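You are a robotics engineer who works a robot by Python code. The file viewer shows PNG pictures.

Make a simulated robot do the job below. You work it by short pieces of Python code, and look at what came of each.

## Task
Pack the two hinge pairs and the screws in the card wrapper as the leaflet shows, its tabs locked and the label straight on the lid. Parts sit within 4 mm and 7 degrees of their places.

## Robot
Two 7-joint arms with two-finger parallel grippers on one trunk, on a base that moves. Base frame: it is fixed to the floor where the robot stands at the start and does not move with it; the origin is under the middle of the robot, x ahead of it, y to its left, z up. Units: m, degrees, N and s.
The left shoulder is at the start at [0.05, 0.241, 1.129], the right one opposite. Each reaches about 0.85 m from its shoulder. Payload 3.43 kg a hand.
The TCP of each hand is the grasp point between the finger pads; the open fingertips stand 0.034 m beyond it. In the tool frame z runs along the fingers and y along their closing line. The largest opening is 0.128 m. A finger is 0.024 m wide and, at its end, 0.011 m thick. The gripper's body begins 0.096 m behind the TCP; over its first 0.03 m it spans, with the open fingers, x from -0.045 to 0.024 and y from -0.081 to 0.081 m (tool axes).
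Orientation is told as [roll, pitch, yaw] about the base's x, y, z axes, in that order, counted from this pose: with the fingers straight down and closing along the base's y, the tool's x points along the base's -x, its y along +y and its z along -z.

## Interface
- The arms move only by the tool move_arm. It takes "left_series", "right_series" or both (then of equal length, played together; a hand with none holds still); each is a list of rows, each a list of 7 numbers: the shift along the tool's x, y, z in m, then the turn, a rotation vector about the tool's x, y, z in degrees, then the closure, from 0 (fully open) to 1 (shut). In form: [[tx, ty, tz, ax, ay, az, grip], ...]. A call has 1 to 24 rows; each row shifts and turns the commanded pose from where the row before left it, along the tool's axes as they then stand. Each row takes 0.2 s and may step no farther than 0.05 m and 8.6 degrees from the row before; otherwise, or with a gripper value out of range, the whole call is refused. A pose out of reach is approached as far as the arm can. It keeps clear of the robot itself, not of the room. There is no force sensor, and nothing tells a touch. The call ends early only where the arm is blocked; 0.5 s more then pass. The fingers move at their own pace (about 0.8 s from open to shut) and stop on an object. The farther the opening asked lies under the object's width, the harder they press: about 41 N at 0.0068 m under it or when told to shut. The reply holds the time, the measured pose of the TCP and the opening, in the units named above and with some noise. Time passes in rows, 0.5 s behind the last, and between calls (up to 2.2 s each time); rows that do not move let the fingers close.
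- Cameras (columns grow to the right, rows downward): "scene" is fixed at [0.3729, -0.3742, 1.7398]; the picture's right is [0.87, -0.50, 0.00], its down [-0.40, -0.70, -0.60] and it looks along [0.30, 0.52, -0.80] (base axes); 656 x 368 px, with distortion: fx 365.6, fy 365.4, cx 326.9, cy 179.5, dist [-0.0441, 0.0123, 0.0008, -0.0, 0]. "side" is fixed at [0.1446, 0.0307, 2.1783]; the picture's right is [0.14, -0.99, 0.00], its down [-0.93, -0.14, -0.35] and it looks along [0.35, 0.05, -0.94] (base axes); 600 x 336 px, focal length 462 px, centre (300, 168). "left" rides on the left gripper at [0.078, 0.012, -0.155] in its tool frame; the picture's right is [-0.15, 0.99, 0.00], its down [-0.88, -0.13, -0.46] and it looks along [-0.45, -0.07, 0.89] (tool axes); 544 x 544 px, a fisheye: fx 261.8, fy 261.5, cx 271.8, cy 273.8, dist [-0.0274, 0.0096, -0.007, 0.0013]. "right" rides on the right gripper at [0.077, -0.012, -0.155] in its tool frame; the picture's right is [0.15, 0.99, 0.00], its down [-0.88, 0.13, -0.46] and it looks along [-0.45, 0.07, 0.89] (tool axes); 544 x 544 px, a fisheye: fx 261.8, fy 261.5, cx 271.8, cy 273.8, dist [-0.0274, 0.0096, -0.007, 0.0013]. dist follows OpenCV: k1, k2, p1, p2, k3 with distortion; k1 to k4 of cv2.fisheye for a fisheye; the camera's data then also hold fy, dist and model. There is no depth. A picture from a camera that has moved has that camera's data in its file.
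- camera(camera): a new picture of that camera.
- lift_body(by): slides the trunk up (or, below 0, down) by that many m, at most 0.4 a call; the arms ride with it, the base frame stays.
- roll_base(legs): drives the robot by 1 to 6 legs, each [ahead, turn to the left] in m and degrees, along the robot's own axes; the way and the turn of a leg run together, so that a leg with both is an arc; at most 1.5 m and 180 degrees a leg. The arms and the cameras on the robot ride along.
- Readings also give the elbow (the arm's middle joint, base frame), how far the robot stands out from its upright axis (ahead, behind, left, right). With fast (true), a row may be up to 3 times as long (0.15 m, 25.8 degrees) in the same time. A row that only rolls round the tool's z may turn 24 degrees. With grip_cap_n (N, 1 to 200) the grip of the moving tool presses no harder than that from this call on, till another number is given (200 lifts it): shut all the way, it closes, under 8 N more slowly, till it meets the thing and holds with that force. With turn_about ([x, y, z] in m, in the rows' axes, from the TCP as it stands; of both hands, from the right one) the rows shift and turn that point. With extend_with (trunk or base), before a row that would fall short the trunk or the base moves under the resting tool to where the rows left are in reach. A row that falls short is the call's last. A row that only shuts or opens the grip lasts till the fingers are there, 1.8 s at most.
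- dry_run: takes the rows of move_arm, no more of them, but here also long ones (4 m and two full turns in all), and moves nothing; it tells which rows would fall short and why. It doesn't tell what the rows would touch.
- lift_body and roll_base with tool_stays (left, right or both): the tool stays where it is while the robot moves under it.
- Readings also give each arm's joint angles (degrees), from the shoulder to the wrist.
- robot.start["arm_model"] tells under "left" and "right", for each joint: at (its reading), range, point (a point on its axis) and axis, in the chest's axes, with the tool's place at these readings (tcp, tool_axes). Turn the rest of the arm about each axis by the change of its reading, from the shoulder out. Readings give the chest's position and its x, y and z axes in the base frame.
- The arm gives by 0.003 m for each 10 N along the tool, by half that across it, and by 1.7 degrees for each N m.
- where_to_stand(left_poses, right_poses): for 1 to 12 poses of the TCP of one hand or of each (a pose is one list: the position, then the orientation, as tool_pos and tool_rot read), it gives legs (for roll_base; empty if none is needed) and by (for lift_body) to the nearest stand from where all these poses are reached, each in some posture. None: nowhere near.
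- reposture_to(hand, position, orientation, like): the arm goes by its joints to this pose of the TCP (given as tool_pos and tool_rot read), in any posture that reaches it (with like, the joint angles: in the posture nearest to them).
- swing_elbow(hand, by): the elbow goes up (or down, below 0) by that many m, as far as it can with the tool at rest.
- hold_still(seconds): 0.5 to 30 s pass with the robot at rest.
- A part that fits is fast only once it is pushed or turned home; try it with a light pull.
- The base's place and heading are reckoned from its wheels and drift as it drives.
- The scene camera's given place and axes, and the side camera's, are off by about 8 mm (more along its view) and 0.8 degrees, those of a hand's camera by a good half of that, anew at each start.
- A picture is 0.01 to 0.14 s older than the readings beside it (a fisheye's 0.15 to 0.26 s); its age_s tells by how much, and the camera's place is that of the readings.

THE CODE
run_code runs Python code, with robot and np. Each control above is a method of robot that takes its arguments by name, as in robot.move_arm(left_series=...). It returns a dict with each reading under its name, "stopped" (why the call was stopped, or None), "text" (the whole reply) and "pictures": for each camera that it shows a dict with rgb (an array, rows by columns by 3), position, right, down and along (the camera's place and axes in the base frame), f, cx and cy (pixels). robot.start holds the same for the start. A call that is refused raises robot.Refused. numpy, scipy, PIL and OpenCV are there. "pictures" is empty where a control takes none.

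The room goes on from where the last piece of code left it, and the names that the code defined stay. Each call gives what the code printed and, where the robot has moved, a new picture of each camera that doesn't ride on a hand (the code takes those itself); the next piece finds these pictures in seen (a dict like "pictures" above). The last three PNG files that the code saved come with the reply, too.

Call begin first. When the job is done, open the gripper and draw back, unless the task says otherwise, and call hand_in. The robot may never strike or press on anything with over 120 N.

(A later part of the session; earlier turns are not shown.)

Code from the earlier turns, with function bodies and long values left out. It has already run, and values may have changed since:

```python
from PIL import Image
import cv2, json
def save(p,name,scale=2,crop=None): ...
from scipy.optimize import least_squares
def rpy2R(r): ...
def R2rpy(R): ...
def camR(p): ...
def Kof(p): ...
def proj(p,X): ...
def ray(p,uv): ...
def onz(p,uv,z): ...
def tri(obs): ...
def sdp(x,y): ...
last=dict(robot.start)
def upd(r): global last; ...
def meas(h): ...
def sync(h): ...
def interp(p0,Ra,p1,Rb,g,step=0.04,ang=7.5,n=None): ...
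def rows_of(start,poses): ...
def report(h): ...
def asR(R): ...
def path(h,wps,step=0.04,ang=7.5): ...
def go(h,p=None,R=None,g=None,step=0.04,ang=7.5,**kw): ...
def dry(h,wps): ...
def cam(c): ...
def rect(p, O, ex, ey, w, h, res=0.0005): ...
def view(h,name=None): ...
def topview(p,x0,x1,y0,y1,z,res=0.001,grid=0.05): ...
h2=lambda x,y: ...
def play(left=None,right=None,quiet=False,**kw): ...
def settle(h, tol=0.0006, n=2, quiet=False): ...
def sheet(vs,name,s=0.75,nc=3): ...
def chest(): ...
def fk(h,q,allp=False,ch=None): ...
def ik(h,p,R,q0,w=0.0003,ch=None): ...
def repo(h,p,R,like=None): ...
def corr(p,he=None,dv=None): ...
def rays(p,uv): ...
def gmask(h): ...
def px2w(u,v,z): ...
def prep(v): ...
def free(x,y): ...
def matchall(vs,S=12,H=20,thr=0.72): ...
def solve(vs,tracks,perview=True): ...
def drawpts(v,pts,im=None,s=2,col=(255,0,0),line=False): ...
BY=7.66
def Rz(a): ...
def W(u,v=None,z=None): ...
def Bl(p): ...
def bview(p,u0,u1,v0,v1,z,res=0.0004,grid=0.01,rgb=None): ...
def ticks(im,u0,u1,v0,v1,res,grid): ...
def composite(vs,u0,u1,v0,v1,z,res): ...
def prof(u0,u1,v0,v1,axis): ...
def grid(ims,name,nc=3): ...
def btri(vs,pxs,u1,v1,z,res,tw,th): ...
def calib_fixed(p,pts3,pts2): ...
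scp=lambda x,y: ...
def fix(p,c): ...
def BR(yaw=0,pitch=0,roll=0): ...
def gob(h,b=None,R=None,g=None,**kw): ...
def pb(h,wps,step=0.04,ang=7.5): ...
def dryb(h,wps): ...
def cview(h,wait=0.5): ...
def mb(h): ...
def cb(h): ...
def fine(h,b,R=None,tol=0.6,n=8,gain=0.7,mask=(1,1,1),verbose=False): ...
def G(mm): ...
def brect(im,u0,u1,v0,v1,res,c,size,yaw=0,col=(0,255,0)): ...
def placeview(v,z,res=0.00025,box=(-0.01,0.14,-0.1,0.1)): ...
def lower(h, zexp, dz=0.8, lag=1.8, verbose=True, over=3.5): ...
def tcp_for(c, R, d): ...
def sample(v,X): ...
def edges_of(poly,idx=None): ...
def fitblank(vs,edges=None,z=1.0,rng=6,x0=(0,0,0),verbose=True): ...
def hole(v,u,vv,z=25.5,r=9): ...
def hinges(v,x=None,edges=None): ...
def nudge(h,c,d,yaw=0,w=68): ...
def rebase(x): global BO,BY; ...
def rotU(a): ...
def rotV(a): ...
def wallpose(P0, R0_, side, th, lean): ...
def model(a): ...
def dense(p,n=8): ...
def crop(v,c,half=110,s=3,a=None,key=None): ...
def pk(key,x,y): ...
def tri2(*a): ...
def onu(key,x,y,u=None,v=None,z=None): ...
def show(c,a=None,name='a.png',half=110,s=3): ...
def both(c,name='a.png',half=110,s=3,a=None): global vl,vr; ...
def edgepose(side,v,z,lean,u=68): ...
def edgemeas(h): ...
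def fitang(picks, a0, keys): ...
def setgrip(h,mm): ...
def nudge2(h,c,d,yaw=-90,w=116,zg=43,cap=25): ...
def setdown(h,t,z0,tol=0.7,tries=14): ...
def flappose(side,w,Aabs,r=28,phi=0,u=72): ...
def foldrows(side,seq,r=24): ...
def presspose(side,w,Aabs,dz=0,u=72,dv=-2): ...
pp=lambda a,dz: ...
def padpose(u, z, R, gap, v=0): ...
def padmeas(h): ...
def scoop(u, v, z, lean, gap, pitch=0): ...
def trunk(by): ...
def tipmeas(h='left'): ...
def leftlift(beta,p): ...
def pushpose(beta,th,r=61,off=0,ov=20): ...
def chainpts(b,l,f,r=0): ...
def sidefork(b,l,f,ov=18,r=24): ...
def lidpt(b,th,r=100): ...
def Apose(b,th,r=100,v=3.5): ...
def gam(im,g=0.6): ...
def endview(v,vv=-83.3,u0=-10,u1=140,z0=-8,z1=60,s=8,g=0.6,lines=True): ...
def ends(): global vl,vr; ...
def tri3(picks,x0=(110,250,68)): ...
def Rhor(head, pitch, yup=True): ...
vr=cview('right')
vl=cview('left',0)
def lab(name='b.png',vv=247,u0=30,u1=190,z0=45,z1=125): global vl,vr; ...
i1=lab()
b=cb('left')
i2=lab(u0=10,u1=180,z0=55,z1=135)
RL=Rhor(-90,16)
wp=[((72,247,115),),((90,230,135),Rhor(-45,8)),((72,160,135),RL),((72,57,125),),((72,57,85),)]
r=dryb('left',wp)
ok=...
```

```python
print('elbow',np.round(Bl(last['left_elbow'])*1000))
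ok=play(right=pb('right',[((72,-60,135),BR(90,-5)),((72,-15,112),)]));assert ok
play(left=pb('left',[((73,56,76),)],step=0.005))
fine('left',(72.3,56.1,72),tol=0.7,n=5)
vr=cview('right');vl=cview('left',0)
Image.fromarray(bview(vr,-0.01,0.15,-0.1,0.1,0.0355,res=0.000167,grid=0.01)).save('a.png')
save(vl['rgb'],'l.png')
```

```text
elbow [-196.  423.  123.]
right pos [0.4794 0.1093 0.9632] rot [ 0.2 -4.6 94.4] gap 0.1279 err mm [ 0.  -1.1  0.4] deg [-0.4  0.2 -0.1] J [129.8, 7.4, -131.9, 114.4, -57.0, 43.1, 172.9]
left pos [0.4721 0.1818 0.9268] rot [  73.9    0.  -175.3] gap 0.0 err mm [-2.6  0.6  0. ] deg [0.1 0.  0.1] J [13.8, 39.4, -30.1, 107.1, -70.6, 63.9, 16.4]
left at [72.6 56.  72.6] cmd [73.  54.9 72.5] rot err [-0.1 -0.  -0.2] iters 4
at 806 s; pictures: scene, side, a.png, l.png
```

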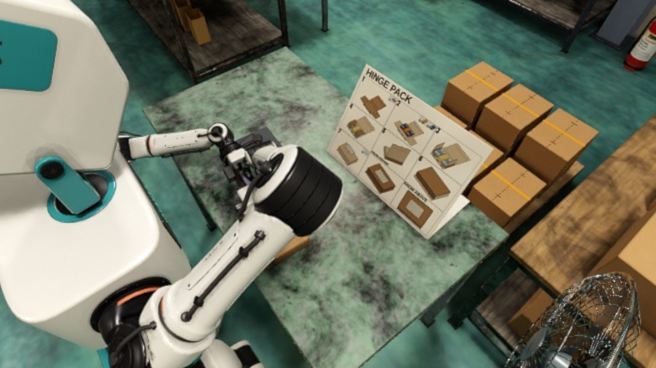

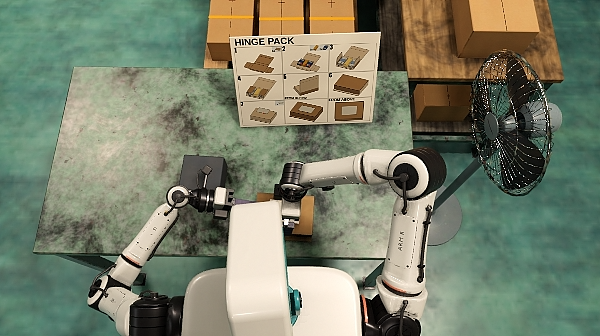

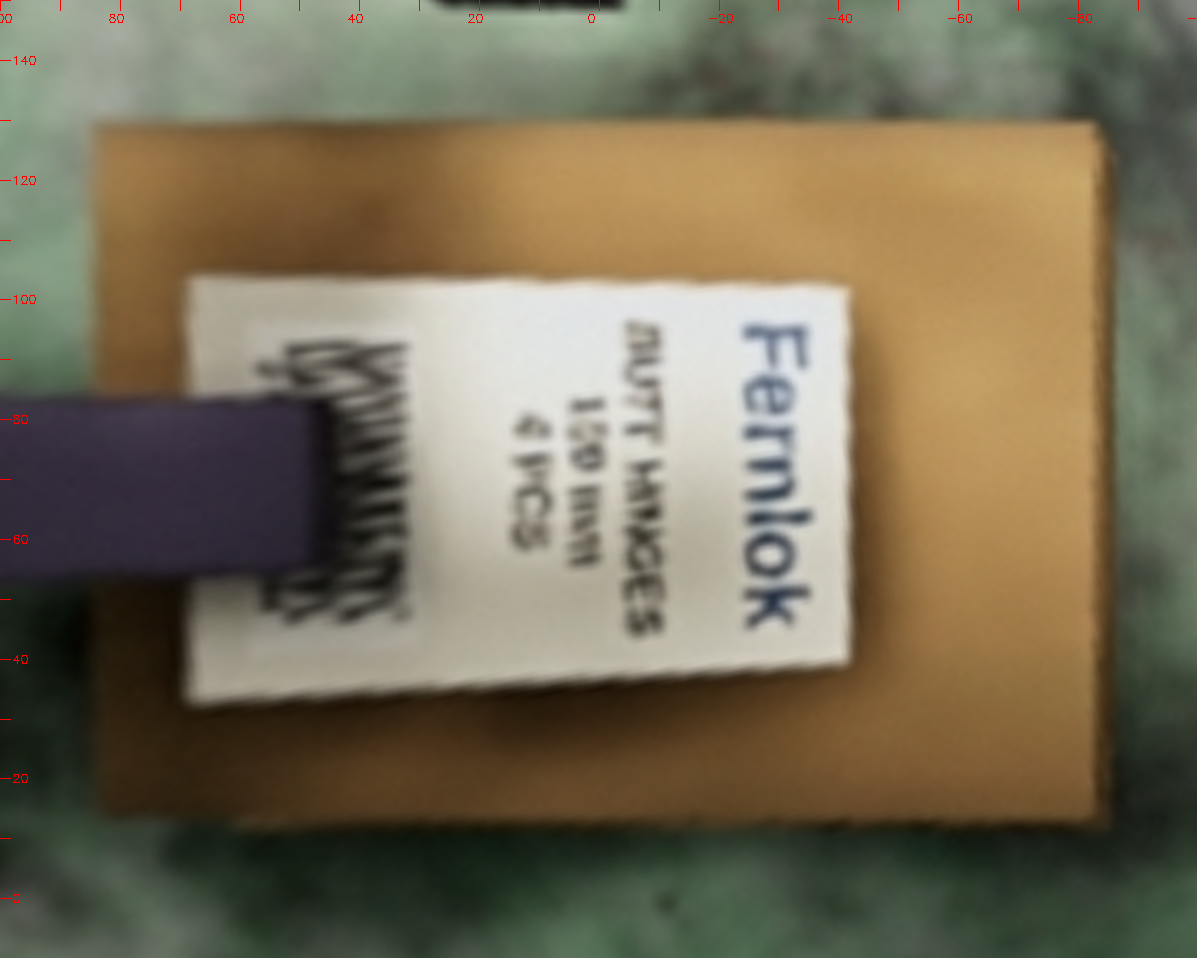

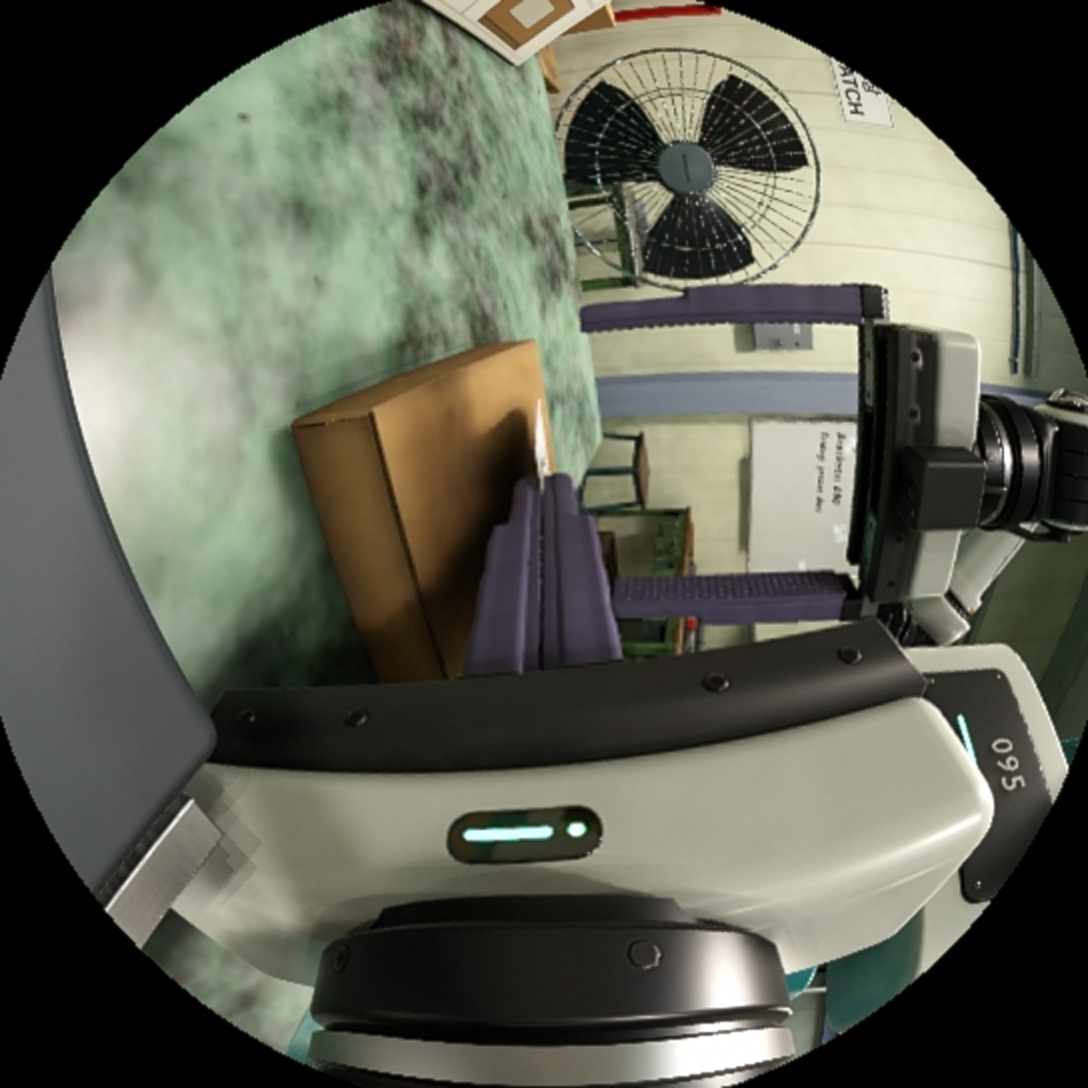

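```python
def px2b(x,y,z=35.5): return np.array([150-y*0.167,100-x*0.167,z])
camb=Bl(vr['position'])*1000;print('cam',np.round(camb,1))
pts=[px2b(*p) for p in((850,287),(850,663),(188,276),(186,706))]
def corners(t):
    u,v,z,yaw,p=t;R=Rz(BY).T@Rhor(-90+yaw,p)
    return [np.array([u,v,z])+R@np.array([x,0,d]) for x,d in((30.1,0),(-30.1,0),(30.1,-90.4),(-30.1,-90.4))]
def f(t): return np.concatenate([(camb+(c-camb)*(35.5-camb[2])/(c[2]-camb[2])-p)[:2] for c,p in zip(corners(t),pts)]+[[0.3*(t[2]-43.6),0.3*(t[4]-16)]])
s=least_squares(f,[72,-45,43.6,0,16]);print(np.round(s.x,2),np.round(s.fun,2))
print('lid centre',px2b((93+1094)/2,(122+821)/2))
print(mb('left'))
```

```text
cam [  86.3 -102.6  262.8]
[ 71.16 -44.35  44.36   0.14  17.15] [-0.2   0.03 -0.05 -0.12 -0.12  0.29  0.34 -0.22  0.23  0.35]
lid centre [71.2595  0.8855 35.5   ]
[72.5569 55.7974 72.7079]
at 806 s; pictures: none, as the robot has not moved
```

```python
RP=BR(90,-30)
wp=[((72,-60,135),BR(90,-15)),((72,-100,125),RP)]
r=dryb('right',wp+[((71.5,-47.4,70),)])
ok=play(right=pb('right',wp,step=0.025,ang=5));assert ok
setgrip('right',0)
play(right=pb('right',[((71.5,-50,105),),((71.5,-47.4,92),)],step=0.015))
fine('right',(71.5,-47.4,90),tol=0.7,n=4)
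vr=cview('right');vl=cview('left',0)
Image.fromarray(bview(vr,-0.01,0.15,-0.1,0.1,0.0355,res=0.000167,grid=0.01)).save('a.png')
grid([crop(vl,(72,-30,50),75,8,None,'l1')],'b.png',1)
print(mb('left'))
```

```text
every row is in reach
right pos [0.4854 0.0289 0.9745] rot [ -0.3 -29.9  94.8] gap 0.1279 err mm [-0.7  3.2 -1.3] deg [-0.1 -0.3  0.1] J [128.4, 47.3, -140.6, 130.4, -67.0, 31.0, 152.7]
right pos [0.4812 0.08   0.9412] rot [  0.3 -30.3  94.5] gap 0.0001 err mm [-0.3  2.  -1.6] deg [0.3 0.3 0.1] J [121.3, 33.6, -139.2, 126.8, -76.5, 21.4, 167.5]
right at [ 71.5 -47.7  90.9] cmd [ 73.1 -47.8  90.9] rot err [-0.1 -0.2 -0.1] iters 4
[72.4891 56.2041 72.7079]
at 814 s; pictures: scene, side, a.png, b.png
```

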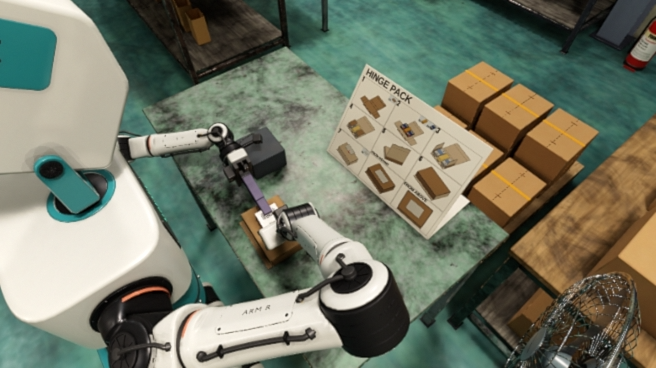

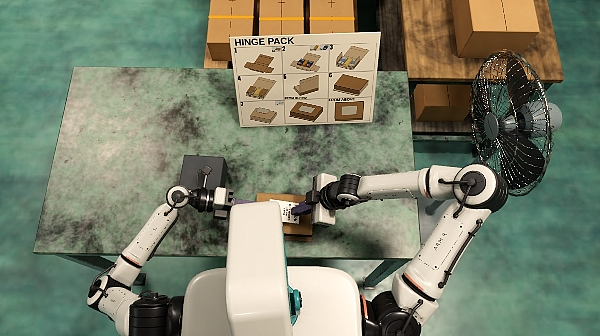

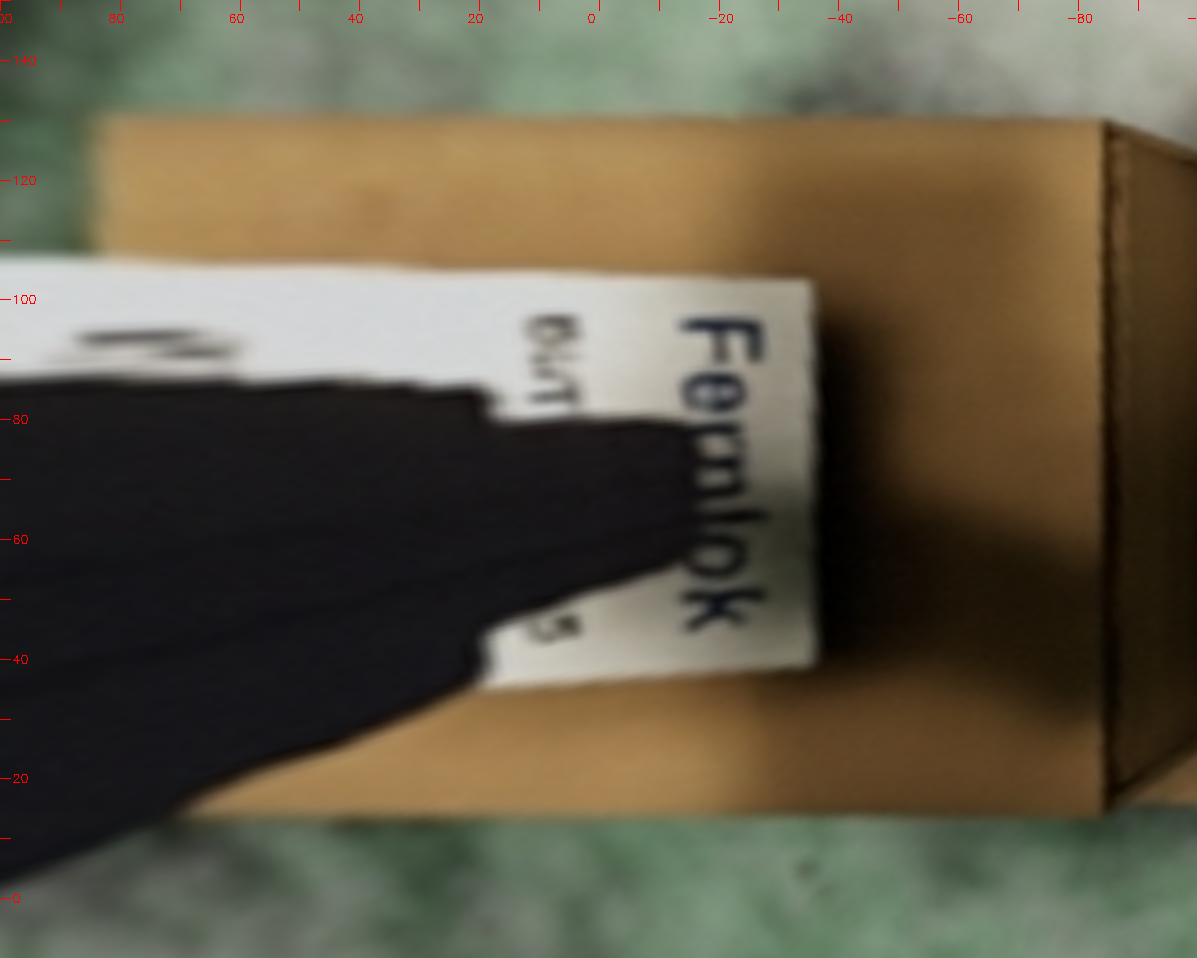

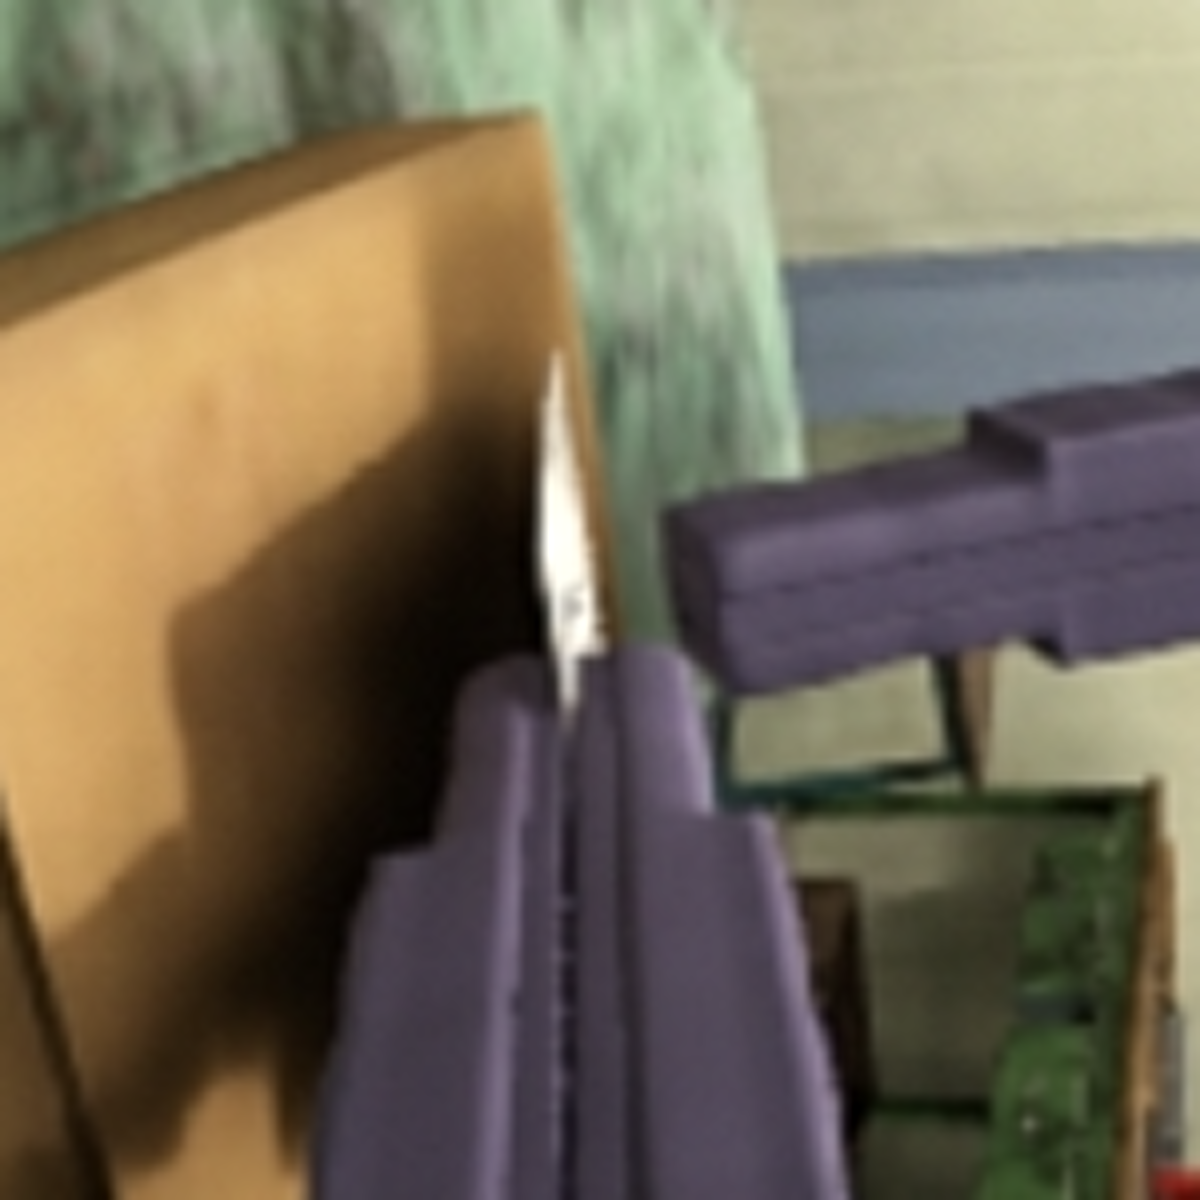

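```python
print('right elbow',last['right_elbow'])
b=cb('left');play(left=pb('left',[(b+[0,0,-5.5],)],step=0.0015),quiet=True)
fine('left',(72.6,55.8,66.3),tol=0.55,n=6,gain=0.5,verbose=True)
vr=cview('right');vl=cview('left',0)
Image.fromarray(bview(vr,-0.01,0.15,-0.1,0.1,0.0355,res=0.000167,grid=0.01)).save('a.png')
print(mb('left'),np.round(Bl(vr['position'])*1000))
```

```text
right elbow [0.4675, -0.275, 1.3302]
0 [ 0.3  0.7 -0.7] [-0.11  0.09 -0.24] [ 0.4 -0.9  0.7]
1 [ 1.3 -0.3 -0.6] [-0.11  0.09 -0.24] [ 0.5 -0.6  0.4]
2 [ 0.2 -1.  -0.9] [-0.1  -0.01 -0.14] [ 1.2 -0.7  0.1]
3 [-0.4  0.3  1.7] [-0.1  -0.01 -0.24] [ 1.3 -1.2 -0.4]
4 [ 1.1  0.8 -0.3] [-0.11  0.09 -0.24] [ 1.  -1.   0.5]
5 [-0.9  0.9  0.2] [-0.1  -0.01 -0.24] [ 1.6 -0.6  0.3]
6 [0.1 0.3 0.2] [-0.1  -0.01 -0.14] [ 1.2 -0.2  0.4]
left at [72.5 55.5 66.1] cmd [73.8 55.6 66.7] rot err [-0.1 -0.  -0.1] iters 6
[72.6407 55.5901 66.2079] [  86. -191.  188.]
at 819 s; pictures: scene, side, a.png
```

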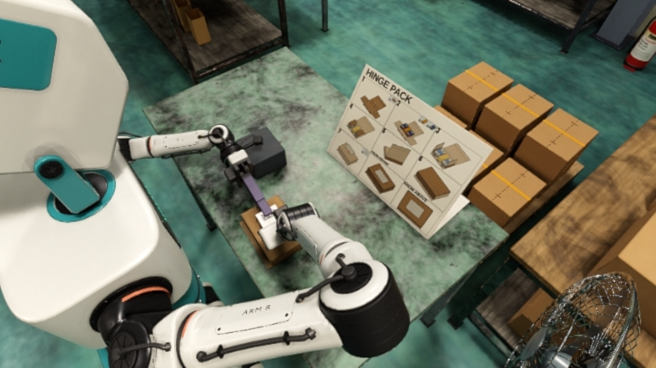

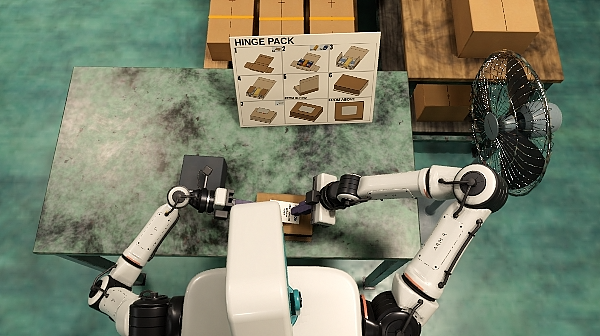

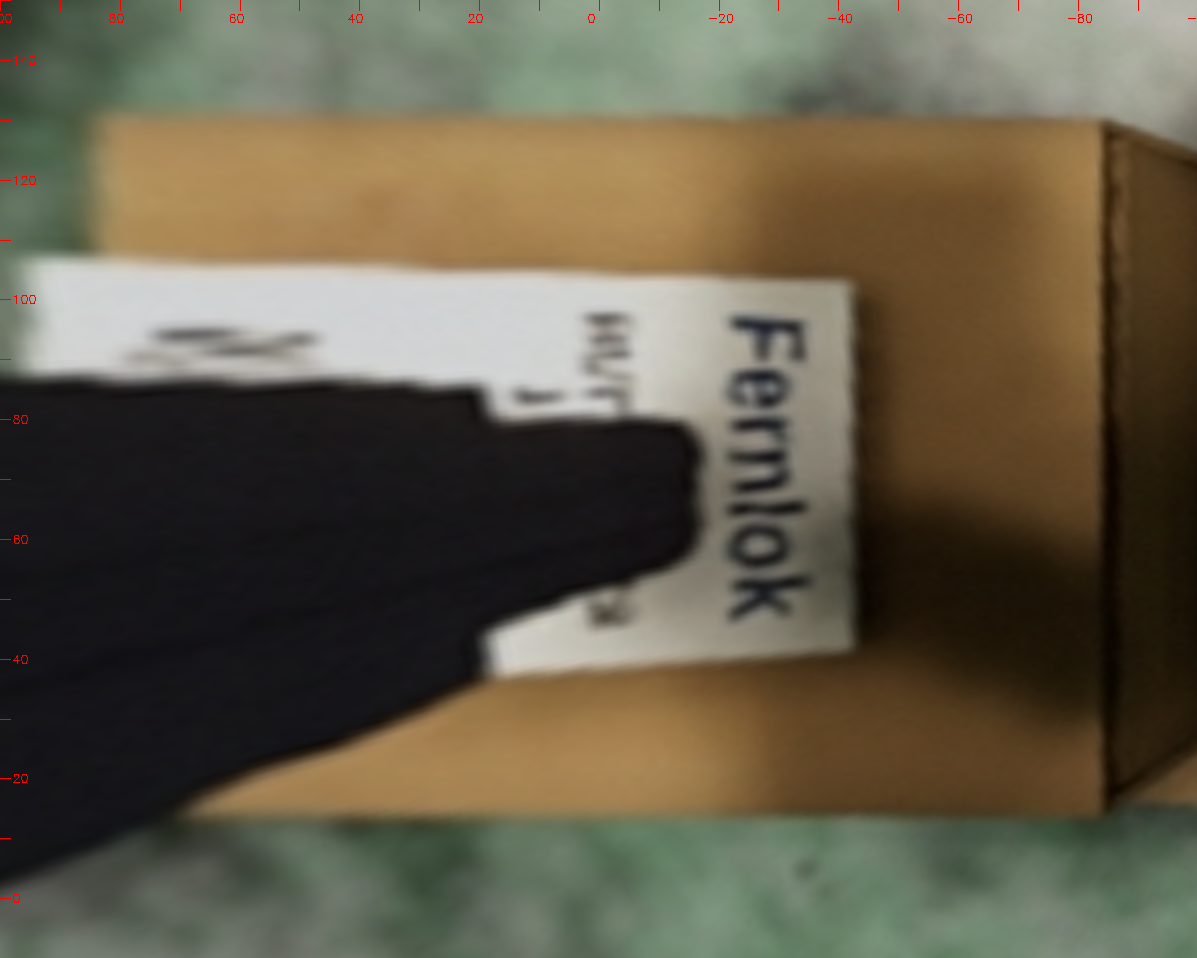

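```python
b=cb('left');play(left=pb('left',[(b+[-0.3,0,-2.2],)],step=0.0008),quiet=True);print('left',np.round(mb('left'),1))
play(right=pb('right',[((72.3,-47.2,79),)],step=0.004),quiet=True)
fine('right',(71.7,-47.0,77),tol=0.7,n=4)
vr=cview('right');i1=bview(vr,0.02,0.12,-0.09,0.01,0.0355,res=0.000167,grid=0.01)
b=cb('right');m=mb('right');off=b-m
for z in(75,73.5,72,70.5,69):
    play(right=pb('right',[((b[0],b[1],z),)]),quiet=True);print(z,np.round(mb('right'),1),np.round(mb('left'),1))
vr=cview('right');vl=cview('left',0);i2=bview(vr,0.02,0.12,-0.09,0.01,0.0355,res=0.000167,grid=0.01)
grid([i1,i2],'a.png',2)
grid([crop(vl,(72,-30,50),75,8,None,'l1')],'b.png',1)
```

```text
left [72.7 56.9 64.8]
right at [ 72.3 -47.   77.4] cmd [ 71.7 -47.2  78.6] rot err [-0.1 -0.2 -0.1] iters 1
75 [ 70.8 -48.1  74.9] [72.7 56.8 64.8]
73.5 [ 71.7 -46.9  73.7] [72.7 56.8 64.8]
72 [ 71.4 -47.   73.5] [72.7 56.8 64.8]
70.5 [ 71.4 -47.1  73.3] [72.6 56.8 64.8]
69 [ 71.3 -47.   73.1] [72.5 56.9 64.8]
at 825 s; pictures: scene, side, a.png, b.png
```

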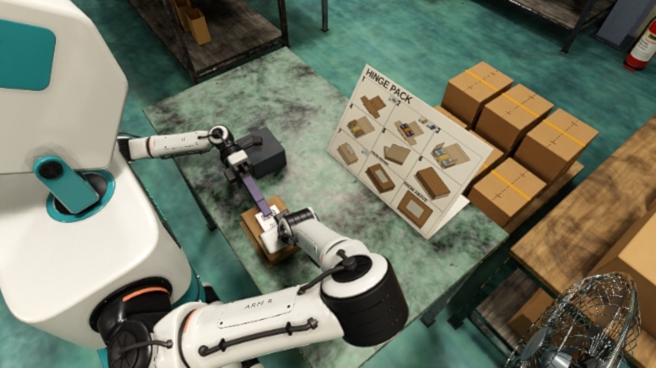

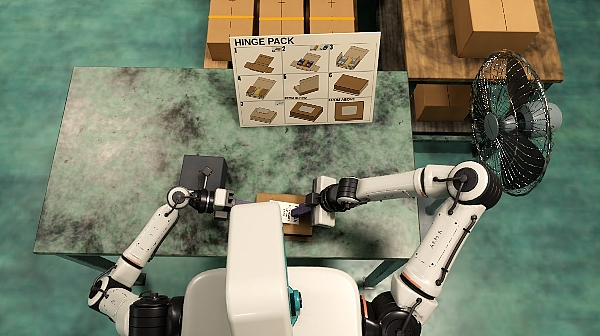

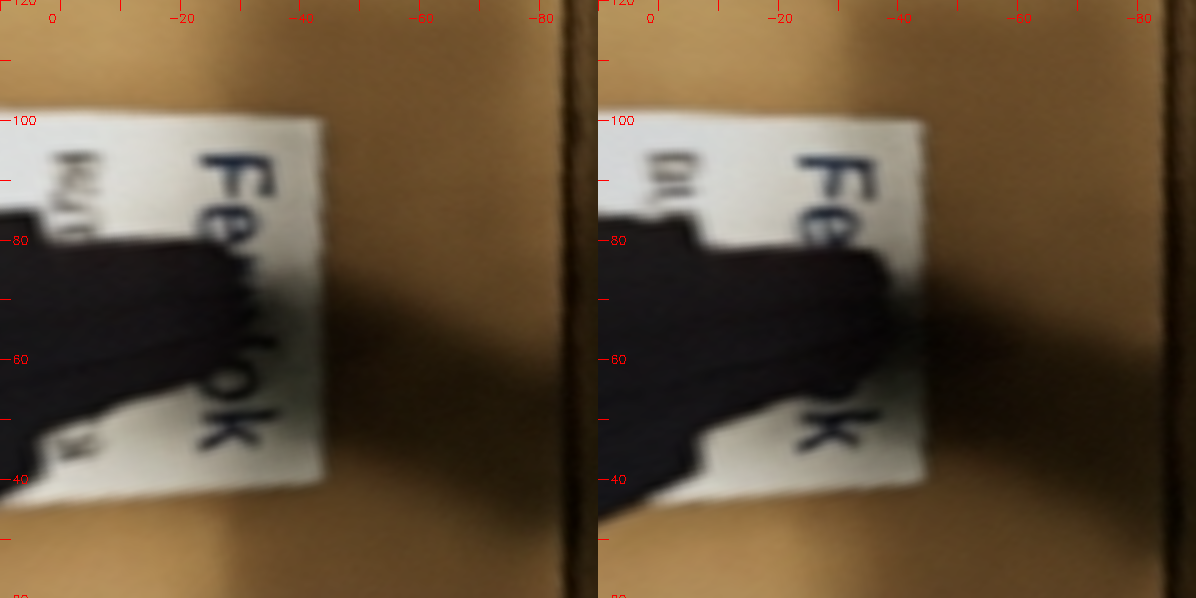

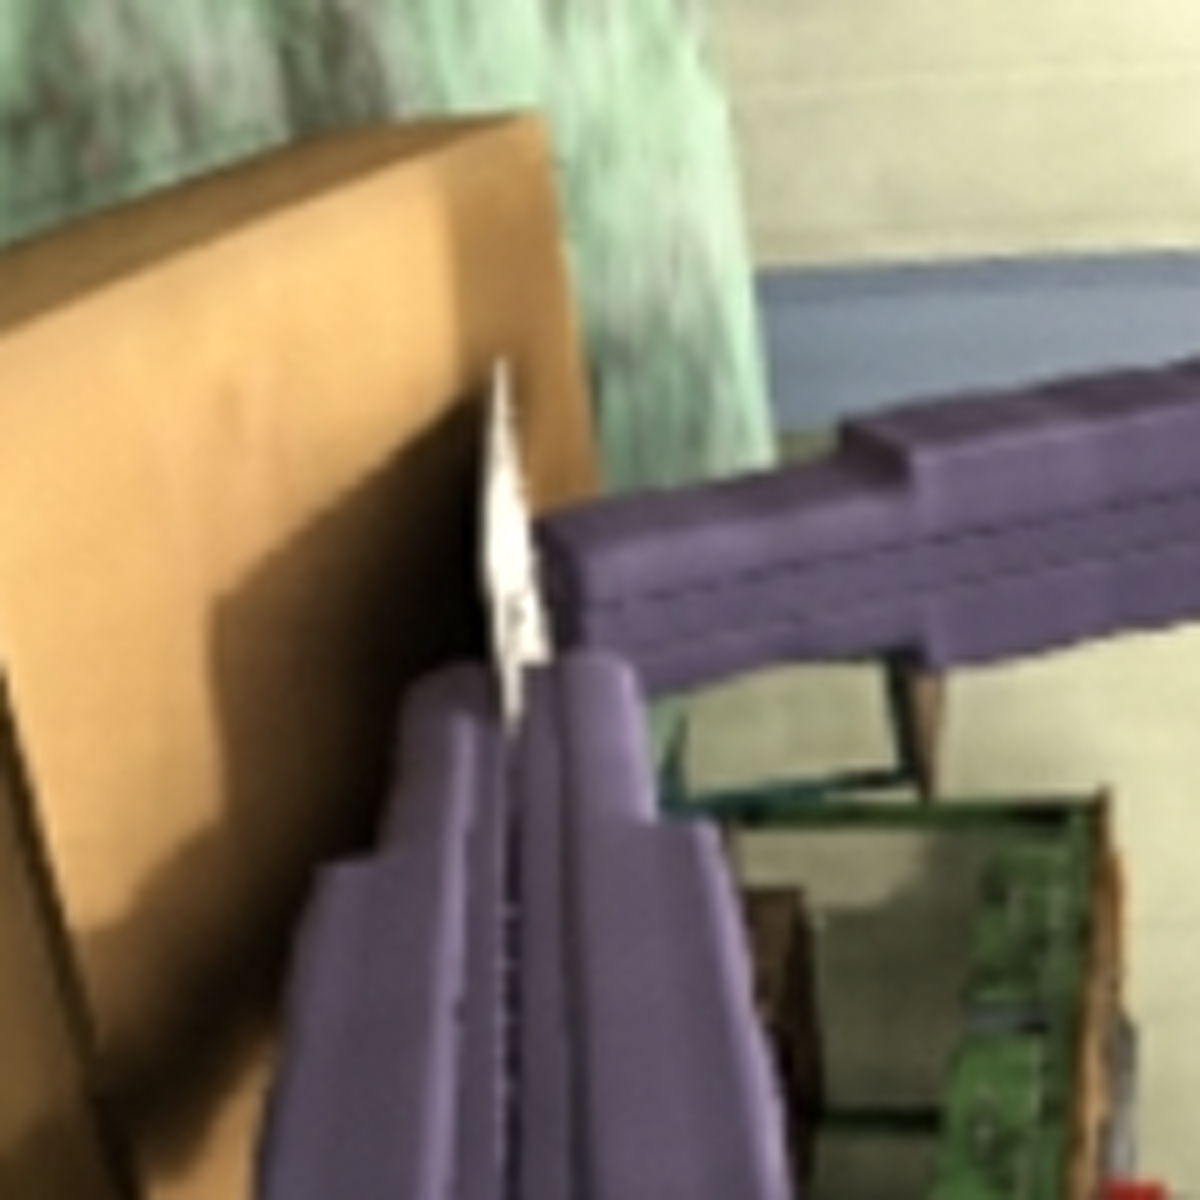

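```python
go('left',g=G(7),quiet=True);go('left',quiet=True);print(last['left_finger_gap'])
vl=cview('left');i1=crop(vl,(72,0,50),75,4,None,'l1')
b=cb('left')
play(left=pb('left',[(b+[0,3,-2],),(b+[0,13,-2.5],)],step=0.002),quiet=True);print(mb('left'),mb('right'))
vl=cview('left');i2=crop(vl,(72,0,50),75,4,None,'l1')
play(left=pb('left',[(b+[0,27,-2.5],)],step=0.002),quiet=True);print(mb('left'),mb('right'))
vl=cview('left');i3=crop(vl,(72,0,50),75,4,None,'l1')
vr=cview('right',0)
grid([i1,i2,i3,crop(vr,(72,0,36),100,3)],'b.png',2)
Image.fromarray(bview(vr,-0.01,0.15,-0.1,0.1,0.0355,res=0.000167,grid=0.01)).save('a.png')
```

```text
0.0079
[73.3153 69.0791 62.7079] [ 72.1312 -46.3922  71.3079]
[72.3668 83.6005 61.3079] [ 72.0077 -46.6833  70.9079]
at 832 s; pictures: scene, side, b.png, a.png
```

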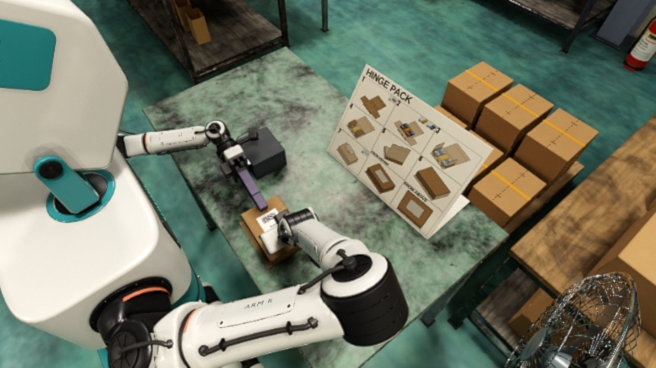

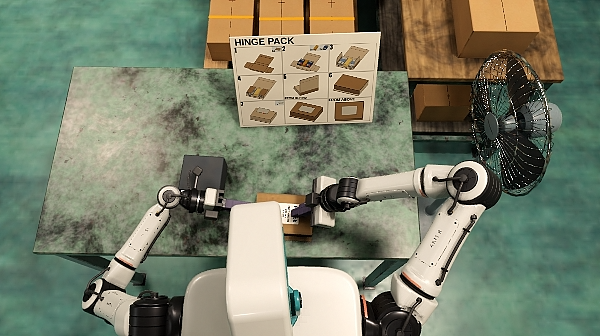

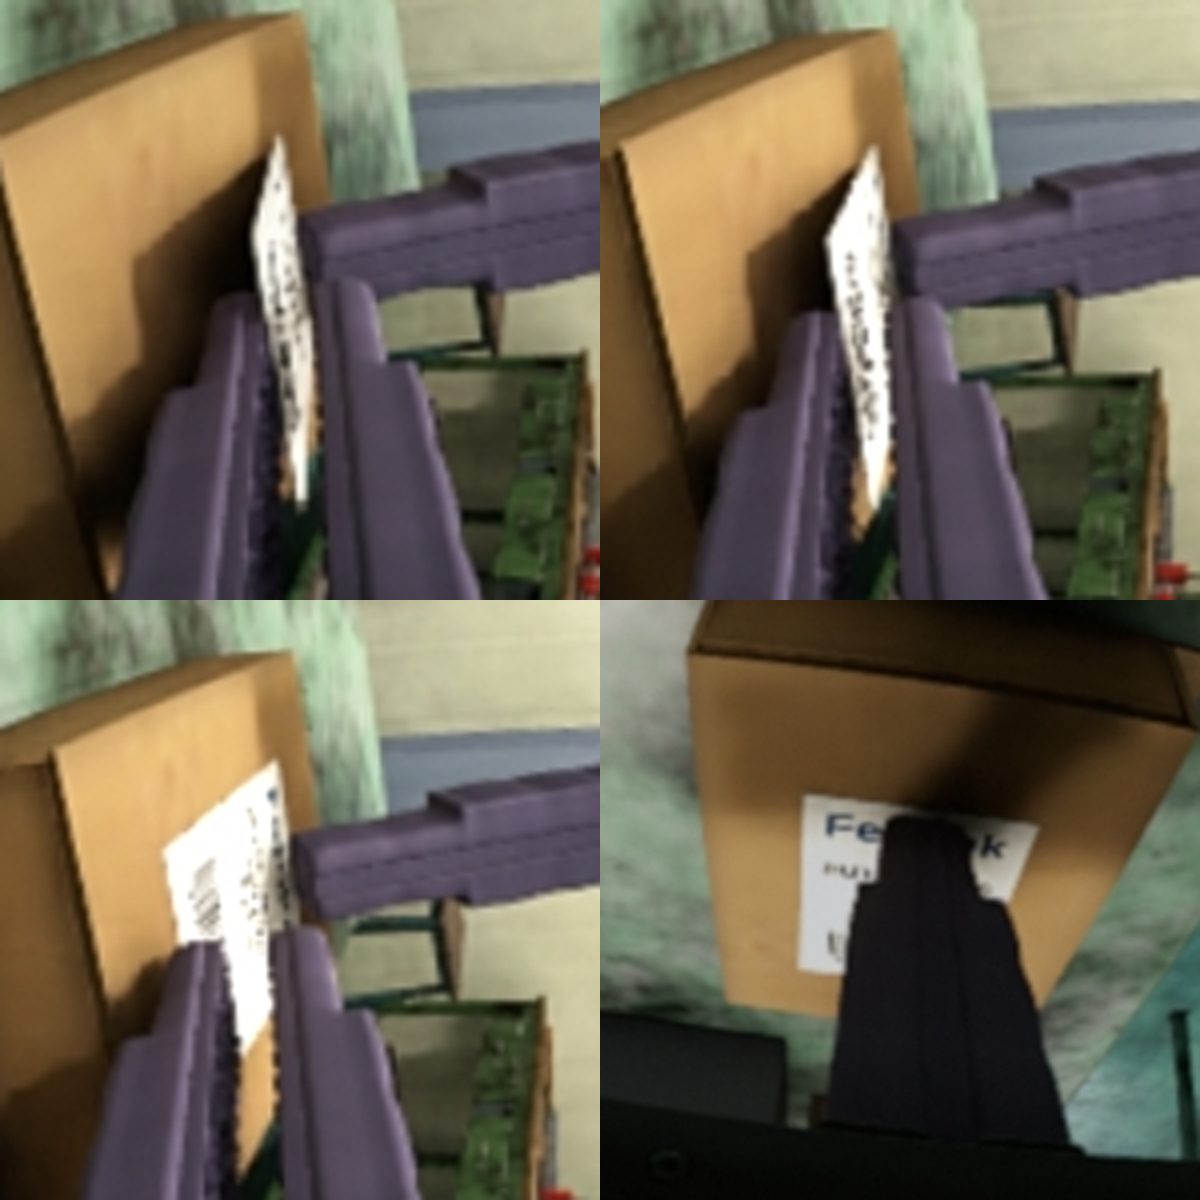

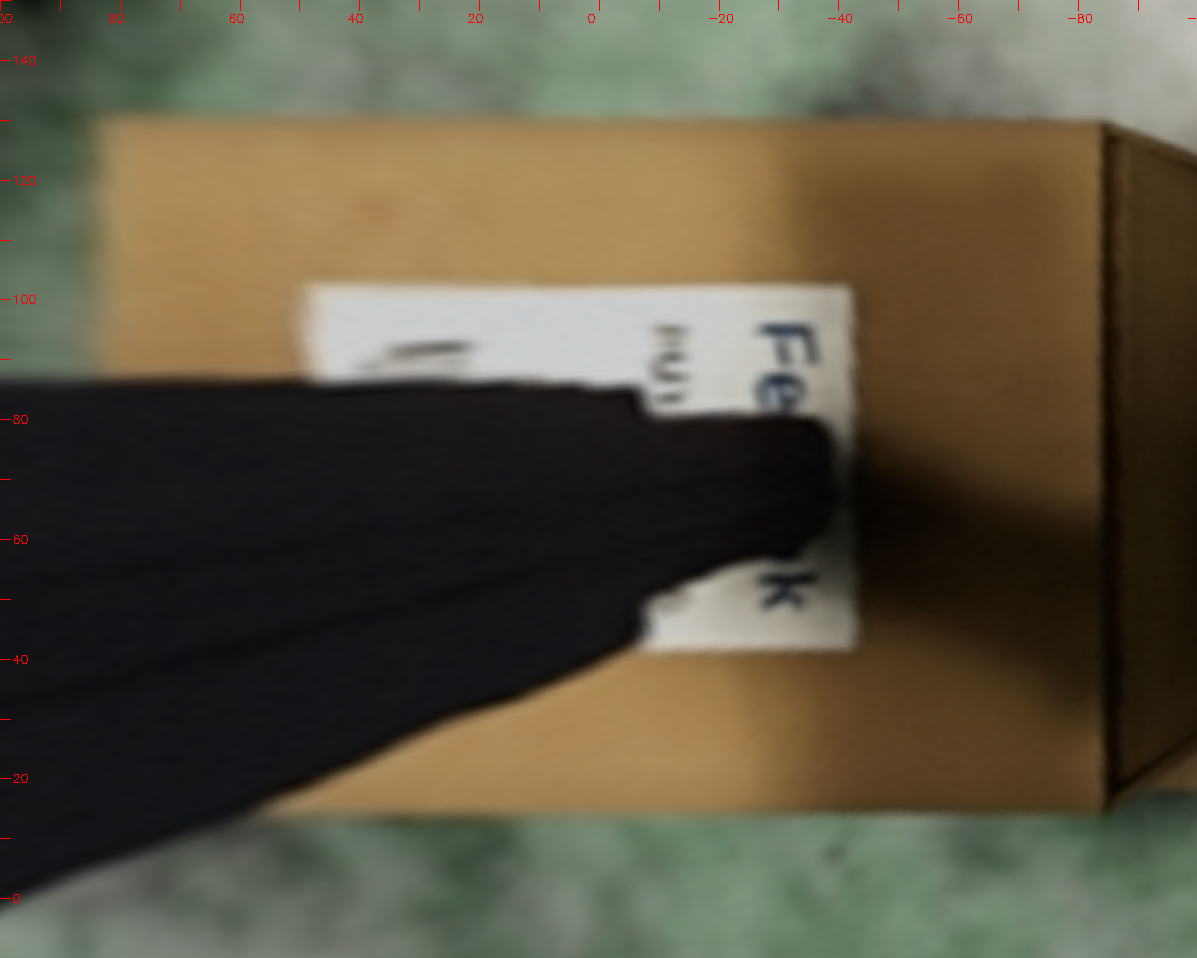

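```python
b=cb('left')
wp=[(b+[0,3,15],),((70,90,130),),((72,150,175),),((72,150,175),BR(-90,-20)),((72,90,130),BR(-90,-12))]
r=dryb('left',wp)
if 'every row is in reach' in r['text']:
    ok=play(left=pb('left',wp[:4],step=0.025));assert ok
    setgrip('left',128)
    ok=play(left=pb('left',wp[4:],step=0.025))
    vl=cview('left');print(np.round(Bl(vl['position'])*1000))
    Image.fromarray(bview(vl,-0.01,0.15,-0.1,0.1,0.0355,res=0.000167,grid=0.01)).save('a.png')
```

```text
every row is in reach
left pos [0.4653 0.2734 1.0264] rot [ -0.1 -19.8 -85.6] gap 0.0078 err mm [-1.  -1.5  0.6] deg [ 0.2  0.1 -0.2] J [61.6, 46.4, -47.3, 122.3, -86.9, 100.1, 155.4]
left pos [0.4696 0.215  0.983 ] rot [  0.2 -11.8 -85.7] gap 0.128 err mm [-1.4 -0.1  2.2] deg [ 0.2 -0.2 -0.2] J [63.5, 33.0, -59.2, 120.5, -99.2, 102.4, 165.0]
[ 83. 204. 275.]
at 840 s; pictures: scene, side, a.png
```

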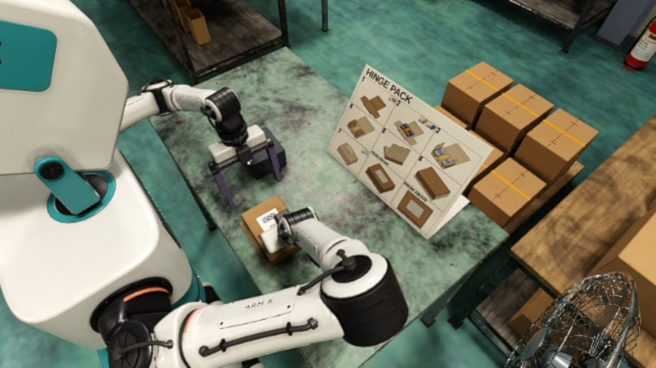

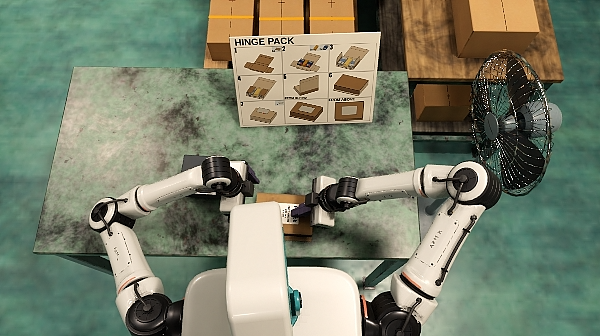

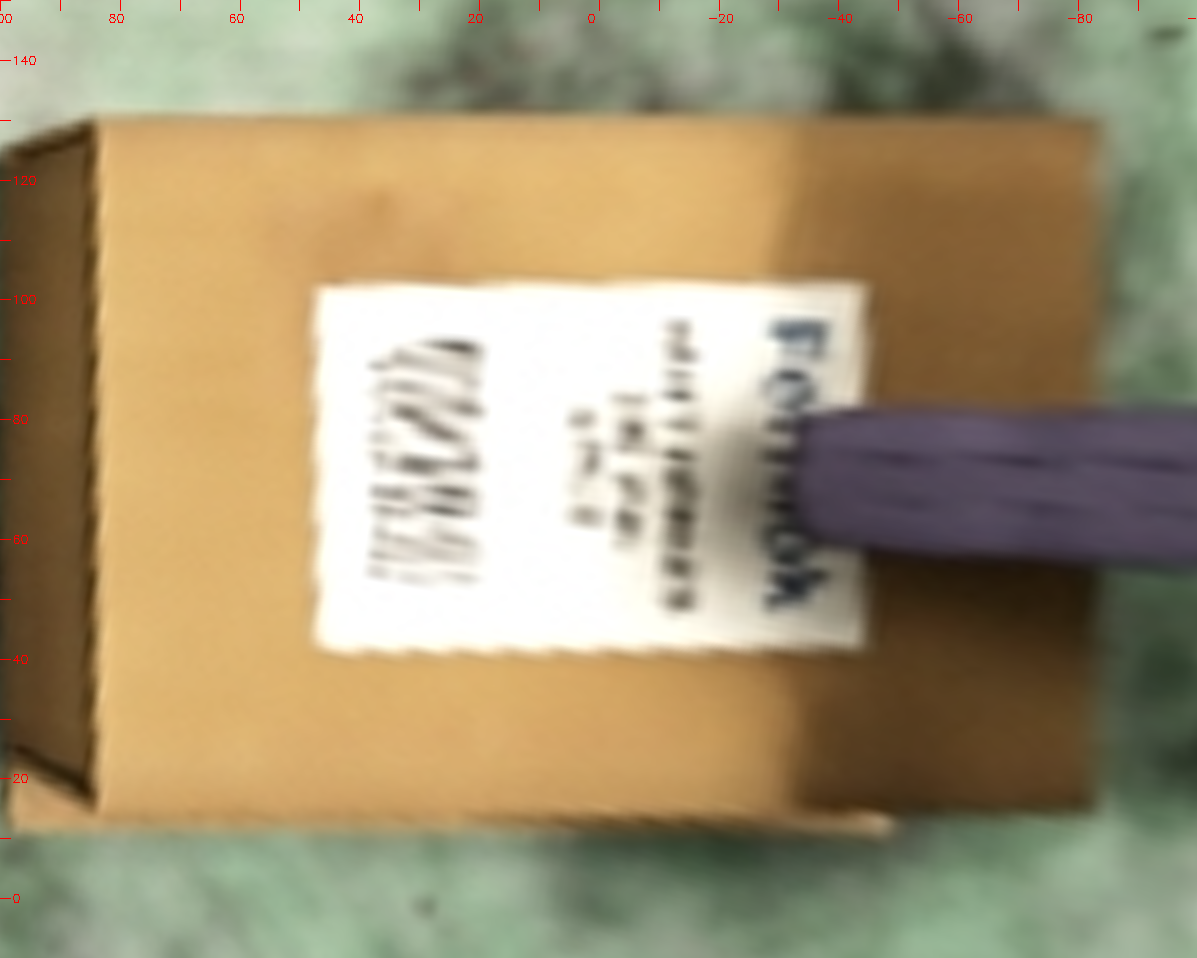

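```python
def edgepos(im,box,axis):
    x0,y0,x1,y1=box;g=im[y0:y1,x0:x1].astype(float)
    p=g.mean(0) if axis==0 else g.mean(1)
    d=np.linalg.norm(np.gradient(cv2.GaussianBlur(p,(1,0),0,sigmaY=2),axis=0),axis=1);i=d.argmax();w=np.clip(d-0.5*d[i],0,None)
    return (np.arange(len(d))*w).sum()/w.sum()+(x0 if axis==0 else y0)
def labmeas(v):
    im=bview(v,-0.01,0.15,-0.1,0.1,0.0355,res=0.000167,grid=None)
    a=[edgepos(im,b,0) for b in((290,300,345,630),(845,295,895,385),(70,200,125,700),(1070,150,1135,380))]
    print('label L,R / lid L,R  v:',np.round(100-np.array(a)*0.167,2),'offset',round(-(a[0]+a[1]-a[2]-a[3])/2*0.167,2))
    return im
i0=labmeas(vl)
b=cb('right');play(right=pb('right',[(b+[0,-2.5,1.0],)],step=0.0008),quiet=True);print(mb('right'),cb('right'))
vl=cview('left');i1=labmeas(vl)
```

```text
label L,R / lid L,R  v: [ 47.19 -44.11  83.85 -84.16] offset 1.7
[ 70.3693 -48.3584  72.1079] [ 71.6771 -49.7487  70.    ]
label L,R / lid L,R  v: [ 47.36 -44.11  83.83 -83.93] offset 1.67
at 841 s; pictures: scene, side
```

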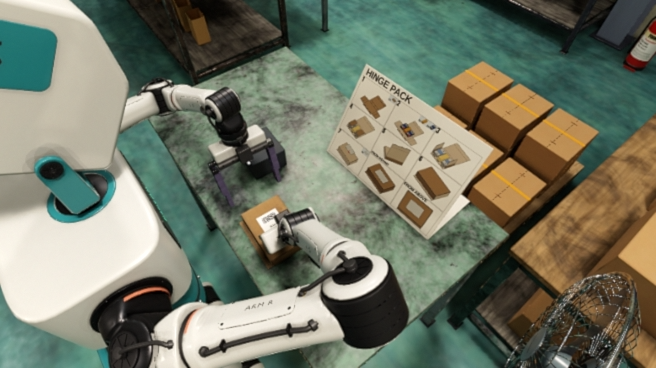

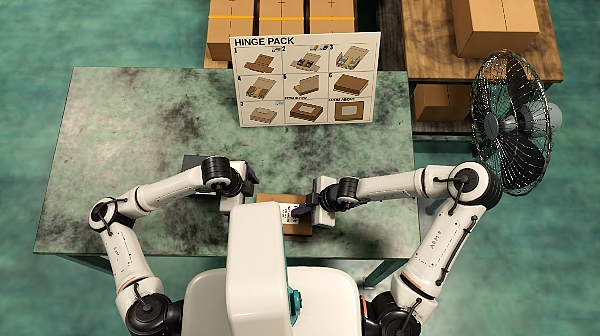

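```python
ok=play(left=pb('left',[((90,190,190),BR(-90,-25))],step=0.025),right=pb('right',[((71.7,-49,76),),((71.7,-49,84),)],step=0.004));assert ok
RP2=BR(90,-38)
def tcp_for(u,v,z,R): return np.array([u,v,z])-(Rz(BY).T@R)@np.array([12,0,33.7])
spots=[(72,1.7),(72,21),(72,40),(90,40),(54,40),(54,1.7),(90,1.7),(72,-18),(90,-37),(54,-37)]
r=dryb('right',[(tcp_for(72,-40,50,RP2),RP2)]+[(tcp_for(u,v,33,RP2),) for u,v in spots])
if 'every row is in reach' in r['text']:
    play(right=pb('right',[(tcp_for(72,-40,50,RP2),RP2)],ang=4),quiet=True)
    for u,v in spots:
        ok=play(right=pb('right',[(tcp_for(u,v,46,RP2),)],step=0.015),quiet=True)
        ok=ok and play(right=pb('right',[(tcp_for(u,v,39,RP2),),(tcp_for(u,v,36,RP2),),(tcp_for(u,v,33.5,RP2),)]+[(tcp_for(u,v,31,RP2),)]*4,step=0.004),quiet=True)
        m=mb('right');print((u,v),'lag',np.round(m-cb('right'),1),np.round(last['right_joint angles']))
        ok=ok and play(right=pb('right',[(tcp_for(u,v,35,RP2),),(tcp_for(u,v,46,RP2),)],step=0.006),quiet=True)
        if not ok: break
```

```text
left pos [0.4789 0.3156 1.0421] rot [  0.3 -25.1 -85.7] gap 0.128 err mm [-2.1 -0.6  1.3] deg [-0.1 -0.3 -0.1] J [59.2, 53.7, -41.8, 117.2, -80.7, 97.6, 144.4]
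right pos [0.4804 0.0772 0.9354] rot [  0.3 -29.9  94.7] gap 0.0001 err mm [-1.4  0.7  0.6] deg [-0.1  0.3  0.3] J [120.7, 33.6, -139.5, 126.7, -77.4, 21.3, 167.8]
every row is in reach
(72, 1.7) lag [-1.7  0.2  5.3] [ 120.   24. -146.  124.  -81.    2.  173.]
(72, 21) lag [0.5 1.4 4.3] [ 119.   20. -145.  122.  -75.    2.  170.]
(72, 40) lag [-0.5  0.4  3.1] [ 120.   14. -146.  121.  -65.   -2.  165.]
(90, 40) lag [-1.3 -0.1  3.7] [ 117.   19. -142.  117.  -60.    5.  156.]
(54, 40) lag [-2.4  1.   4.7] [ 122.   12. -147.  124.  -36.   -5.  137.]
(54, 1.7) lag [-1.1  0.1  5.2] [ 119.   25. -146.  127.   52.   -4.   39.]
(90, 1.7) lag [-0.2  1.3  4.7] [  87.   44. -108.  120.   87.  -37.  -13.]
(72, -18) lag [-2.2  0.7  4.8] [  88.   48. -109.  125.   84.  -36.  -12.]
(90, -37) lag [-0.1  1.   4.5] [  87.   51. -108.  122.   91.  -37.  -21.]
(54, -37) lag [-0.4  1.5  4. ] [  88.   53. -110.  130.   82.  -36.  -11.]
at 886 s; pictures: scene, side
```

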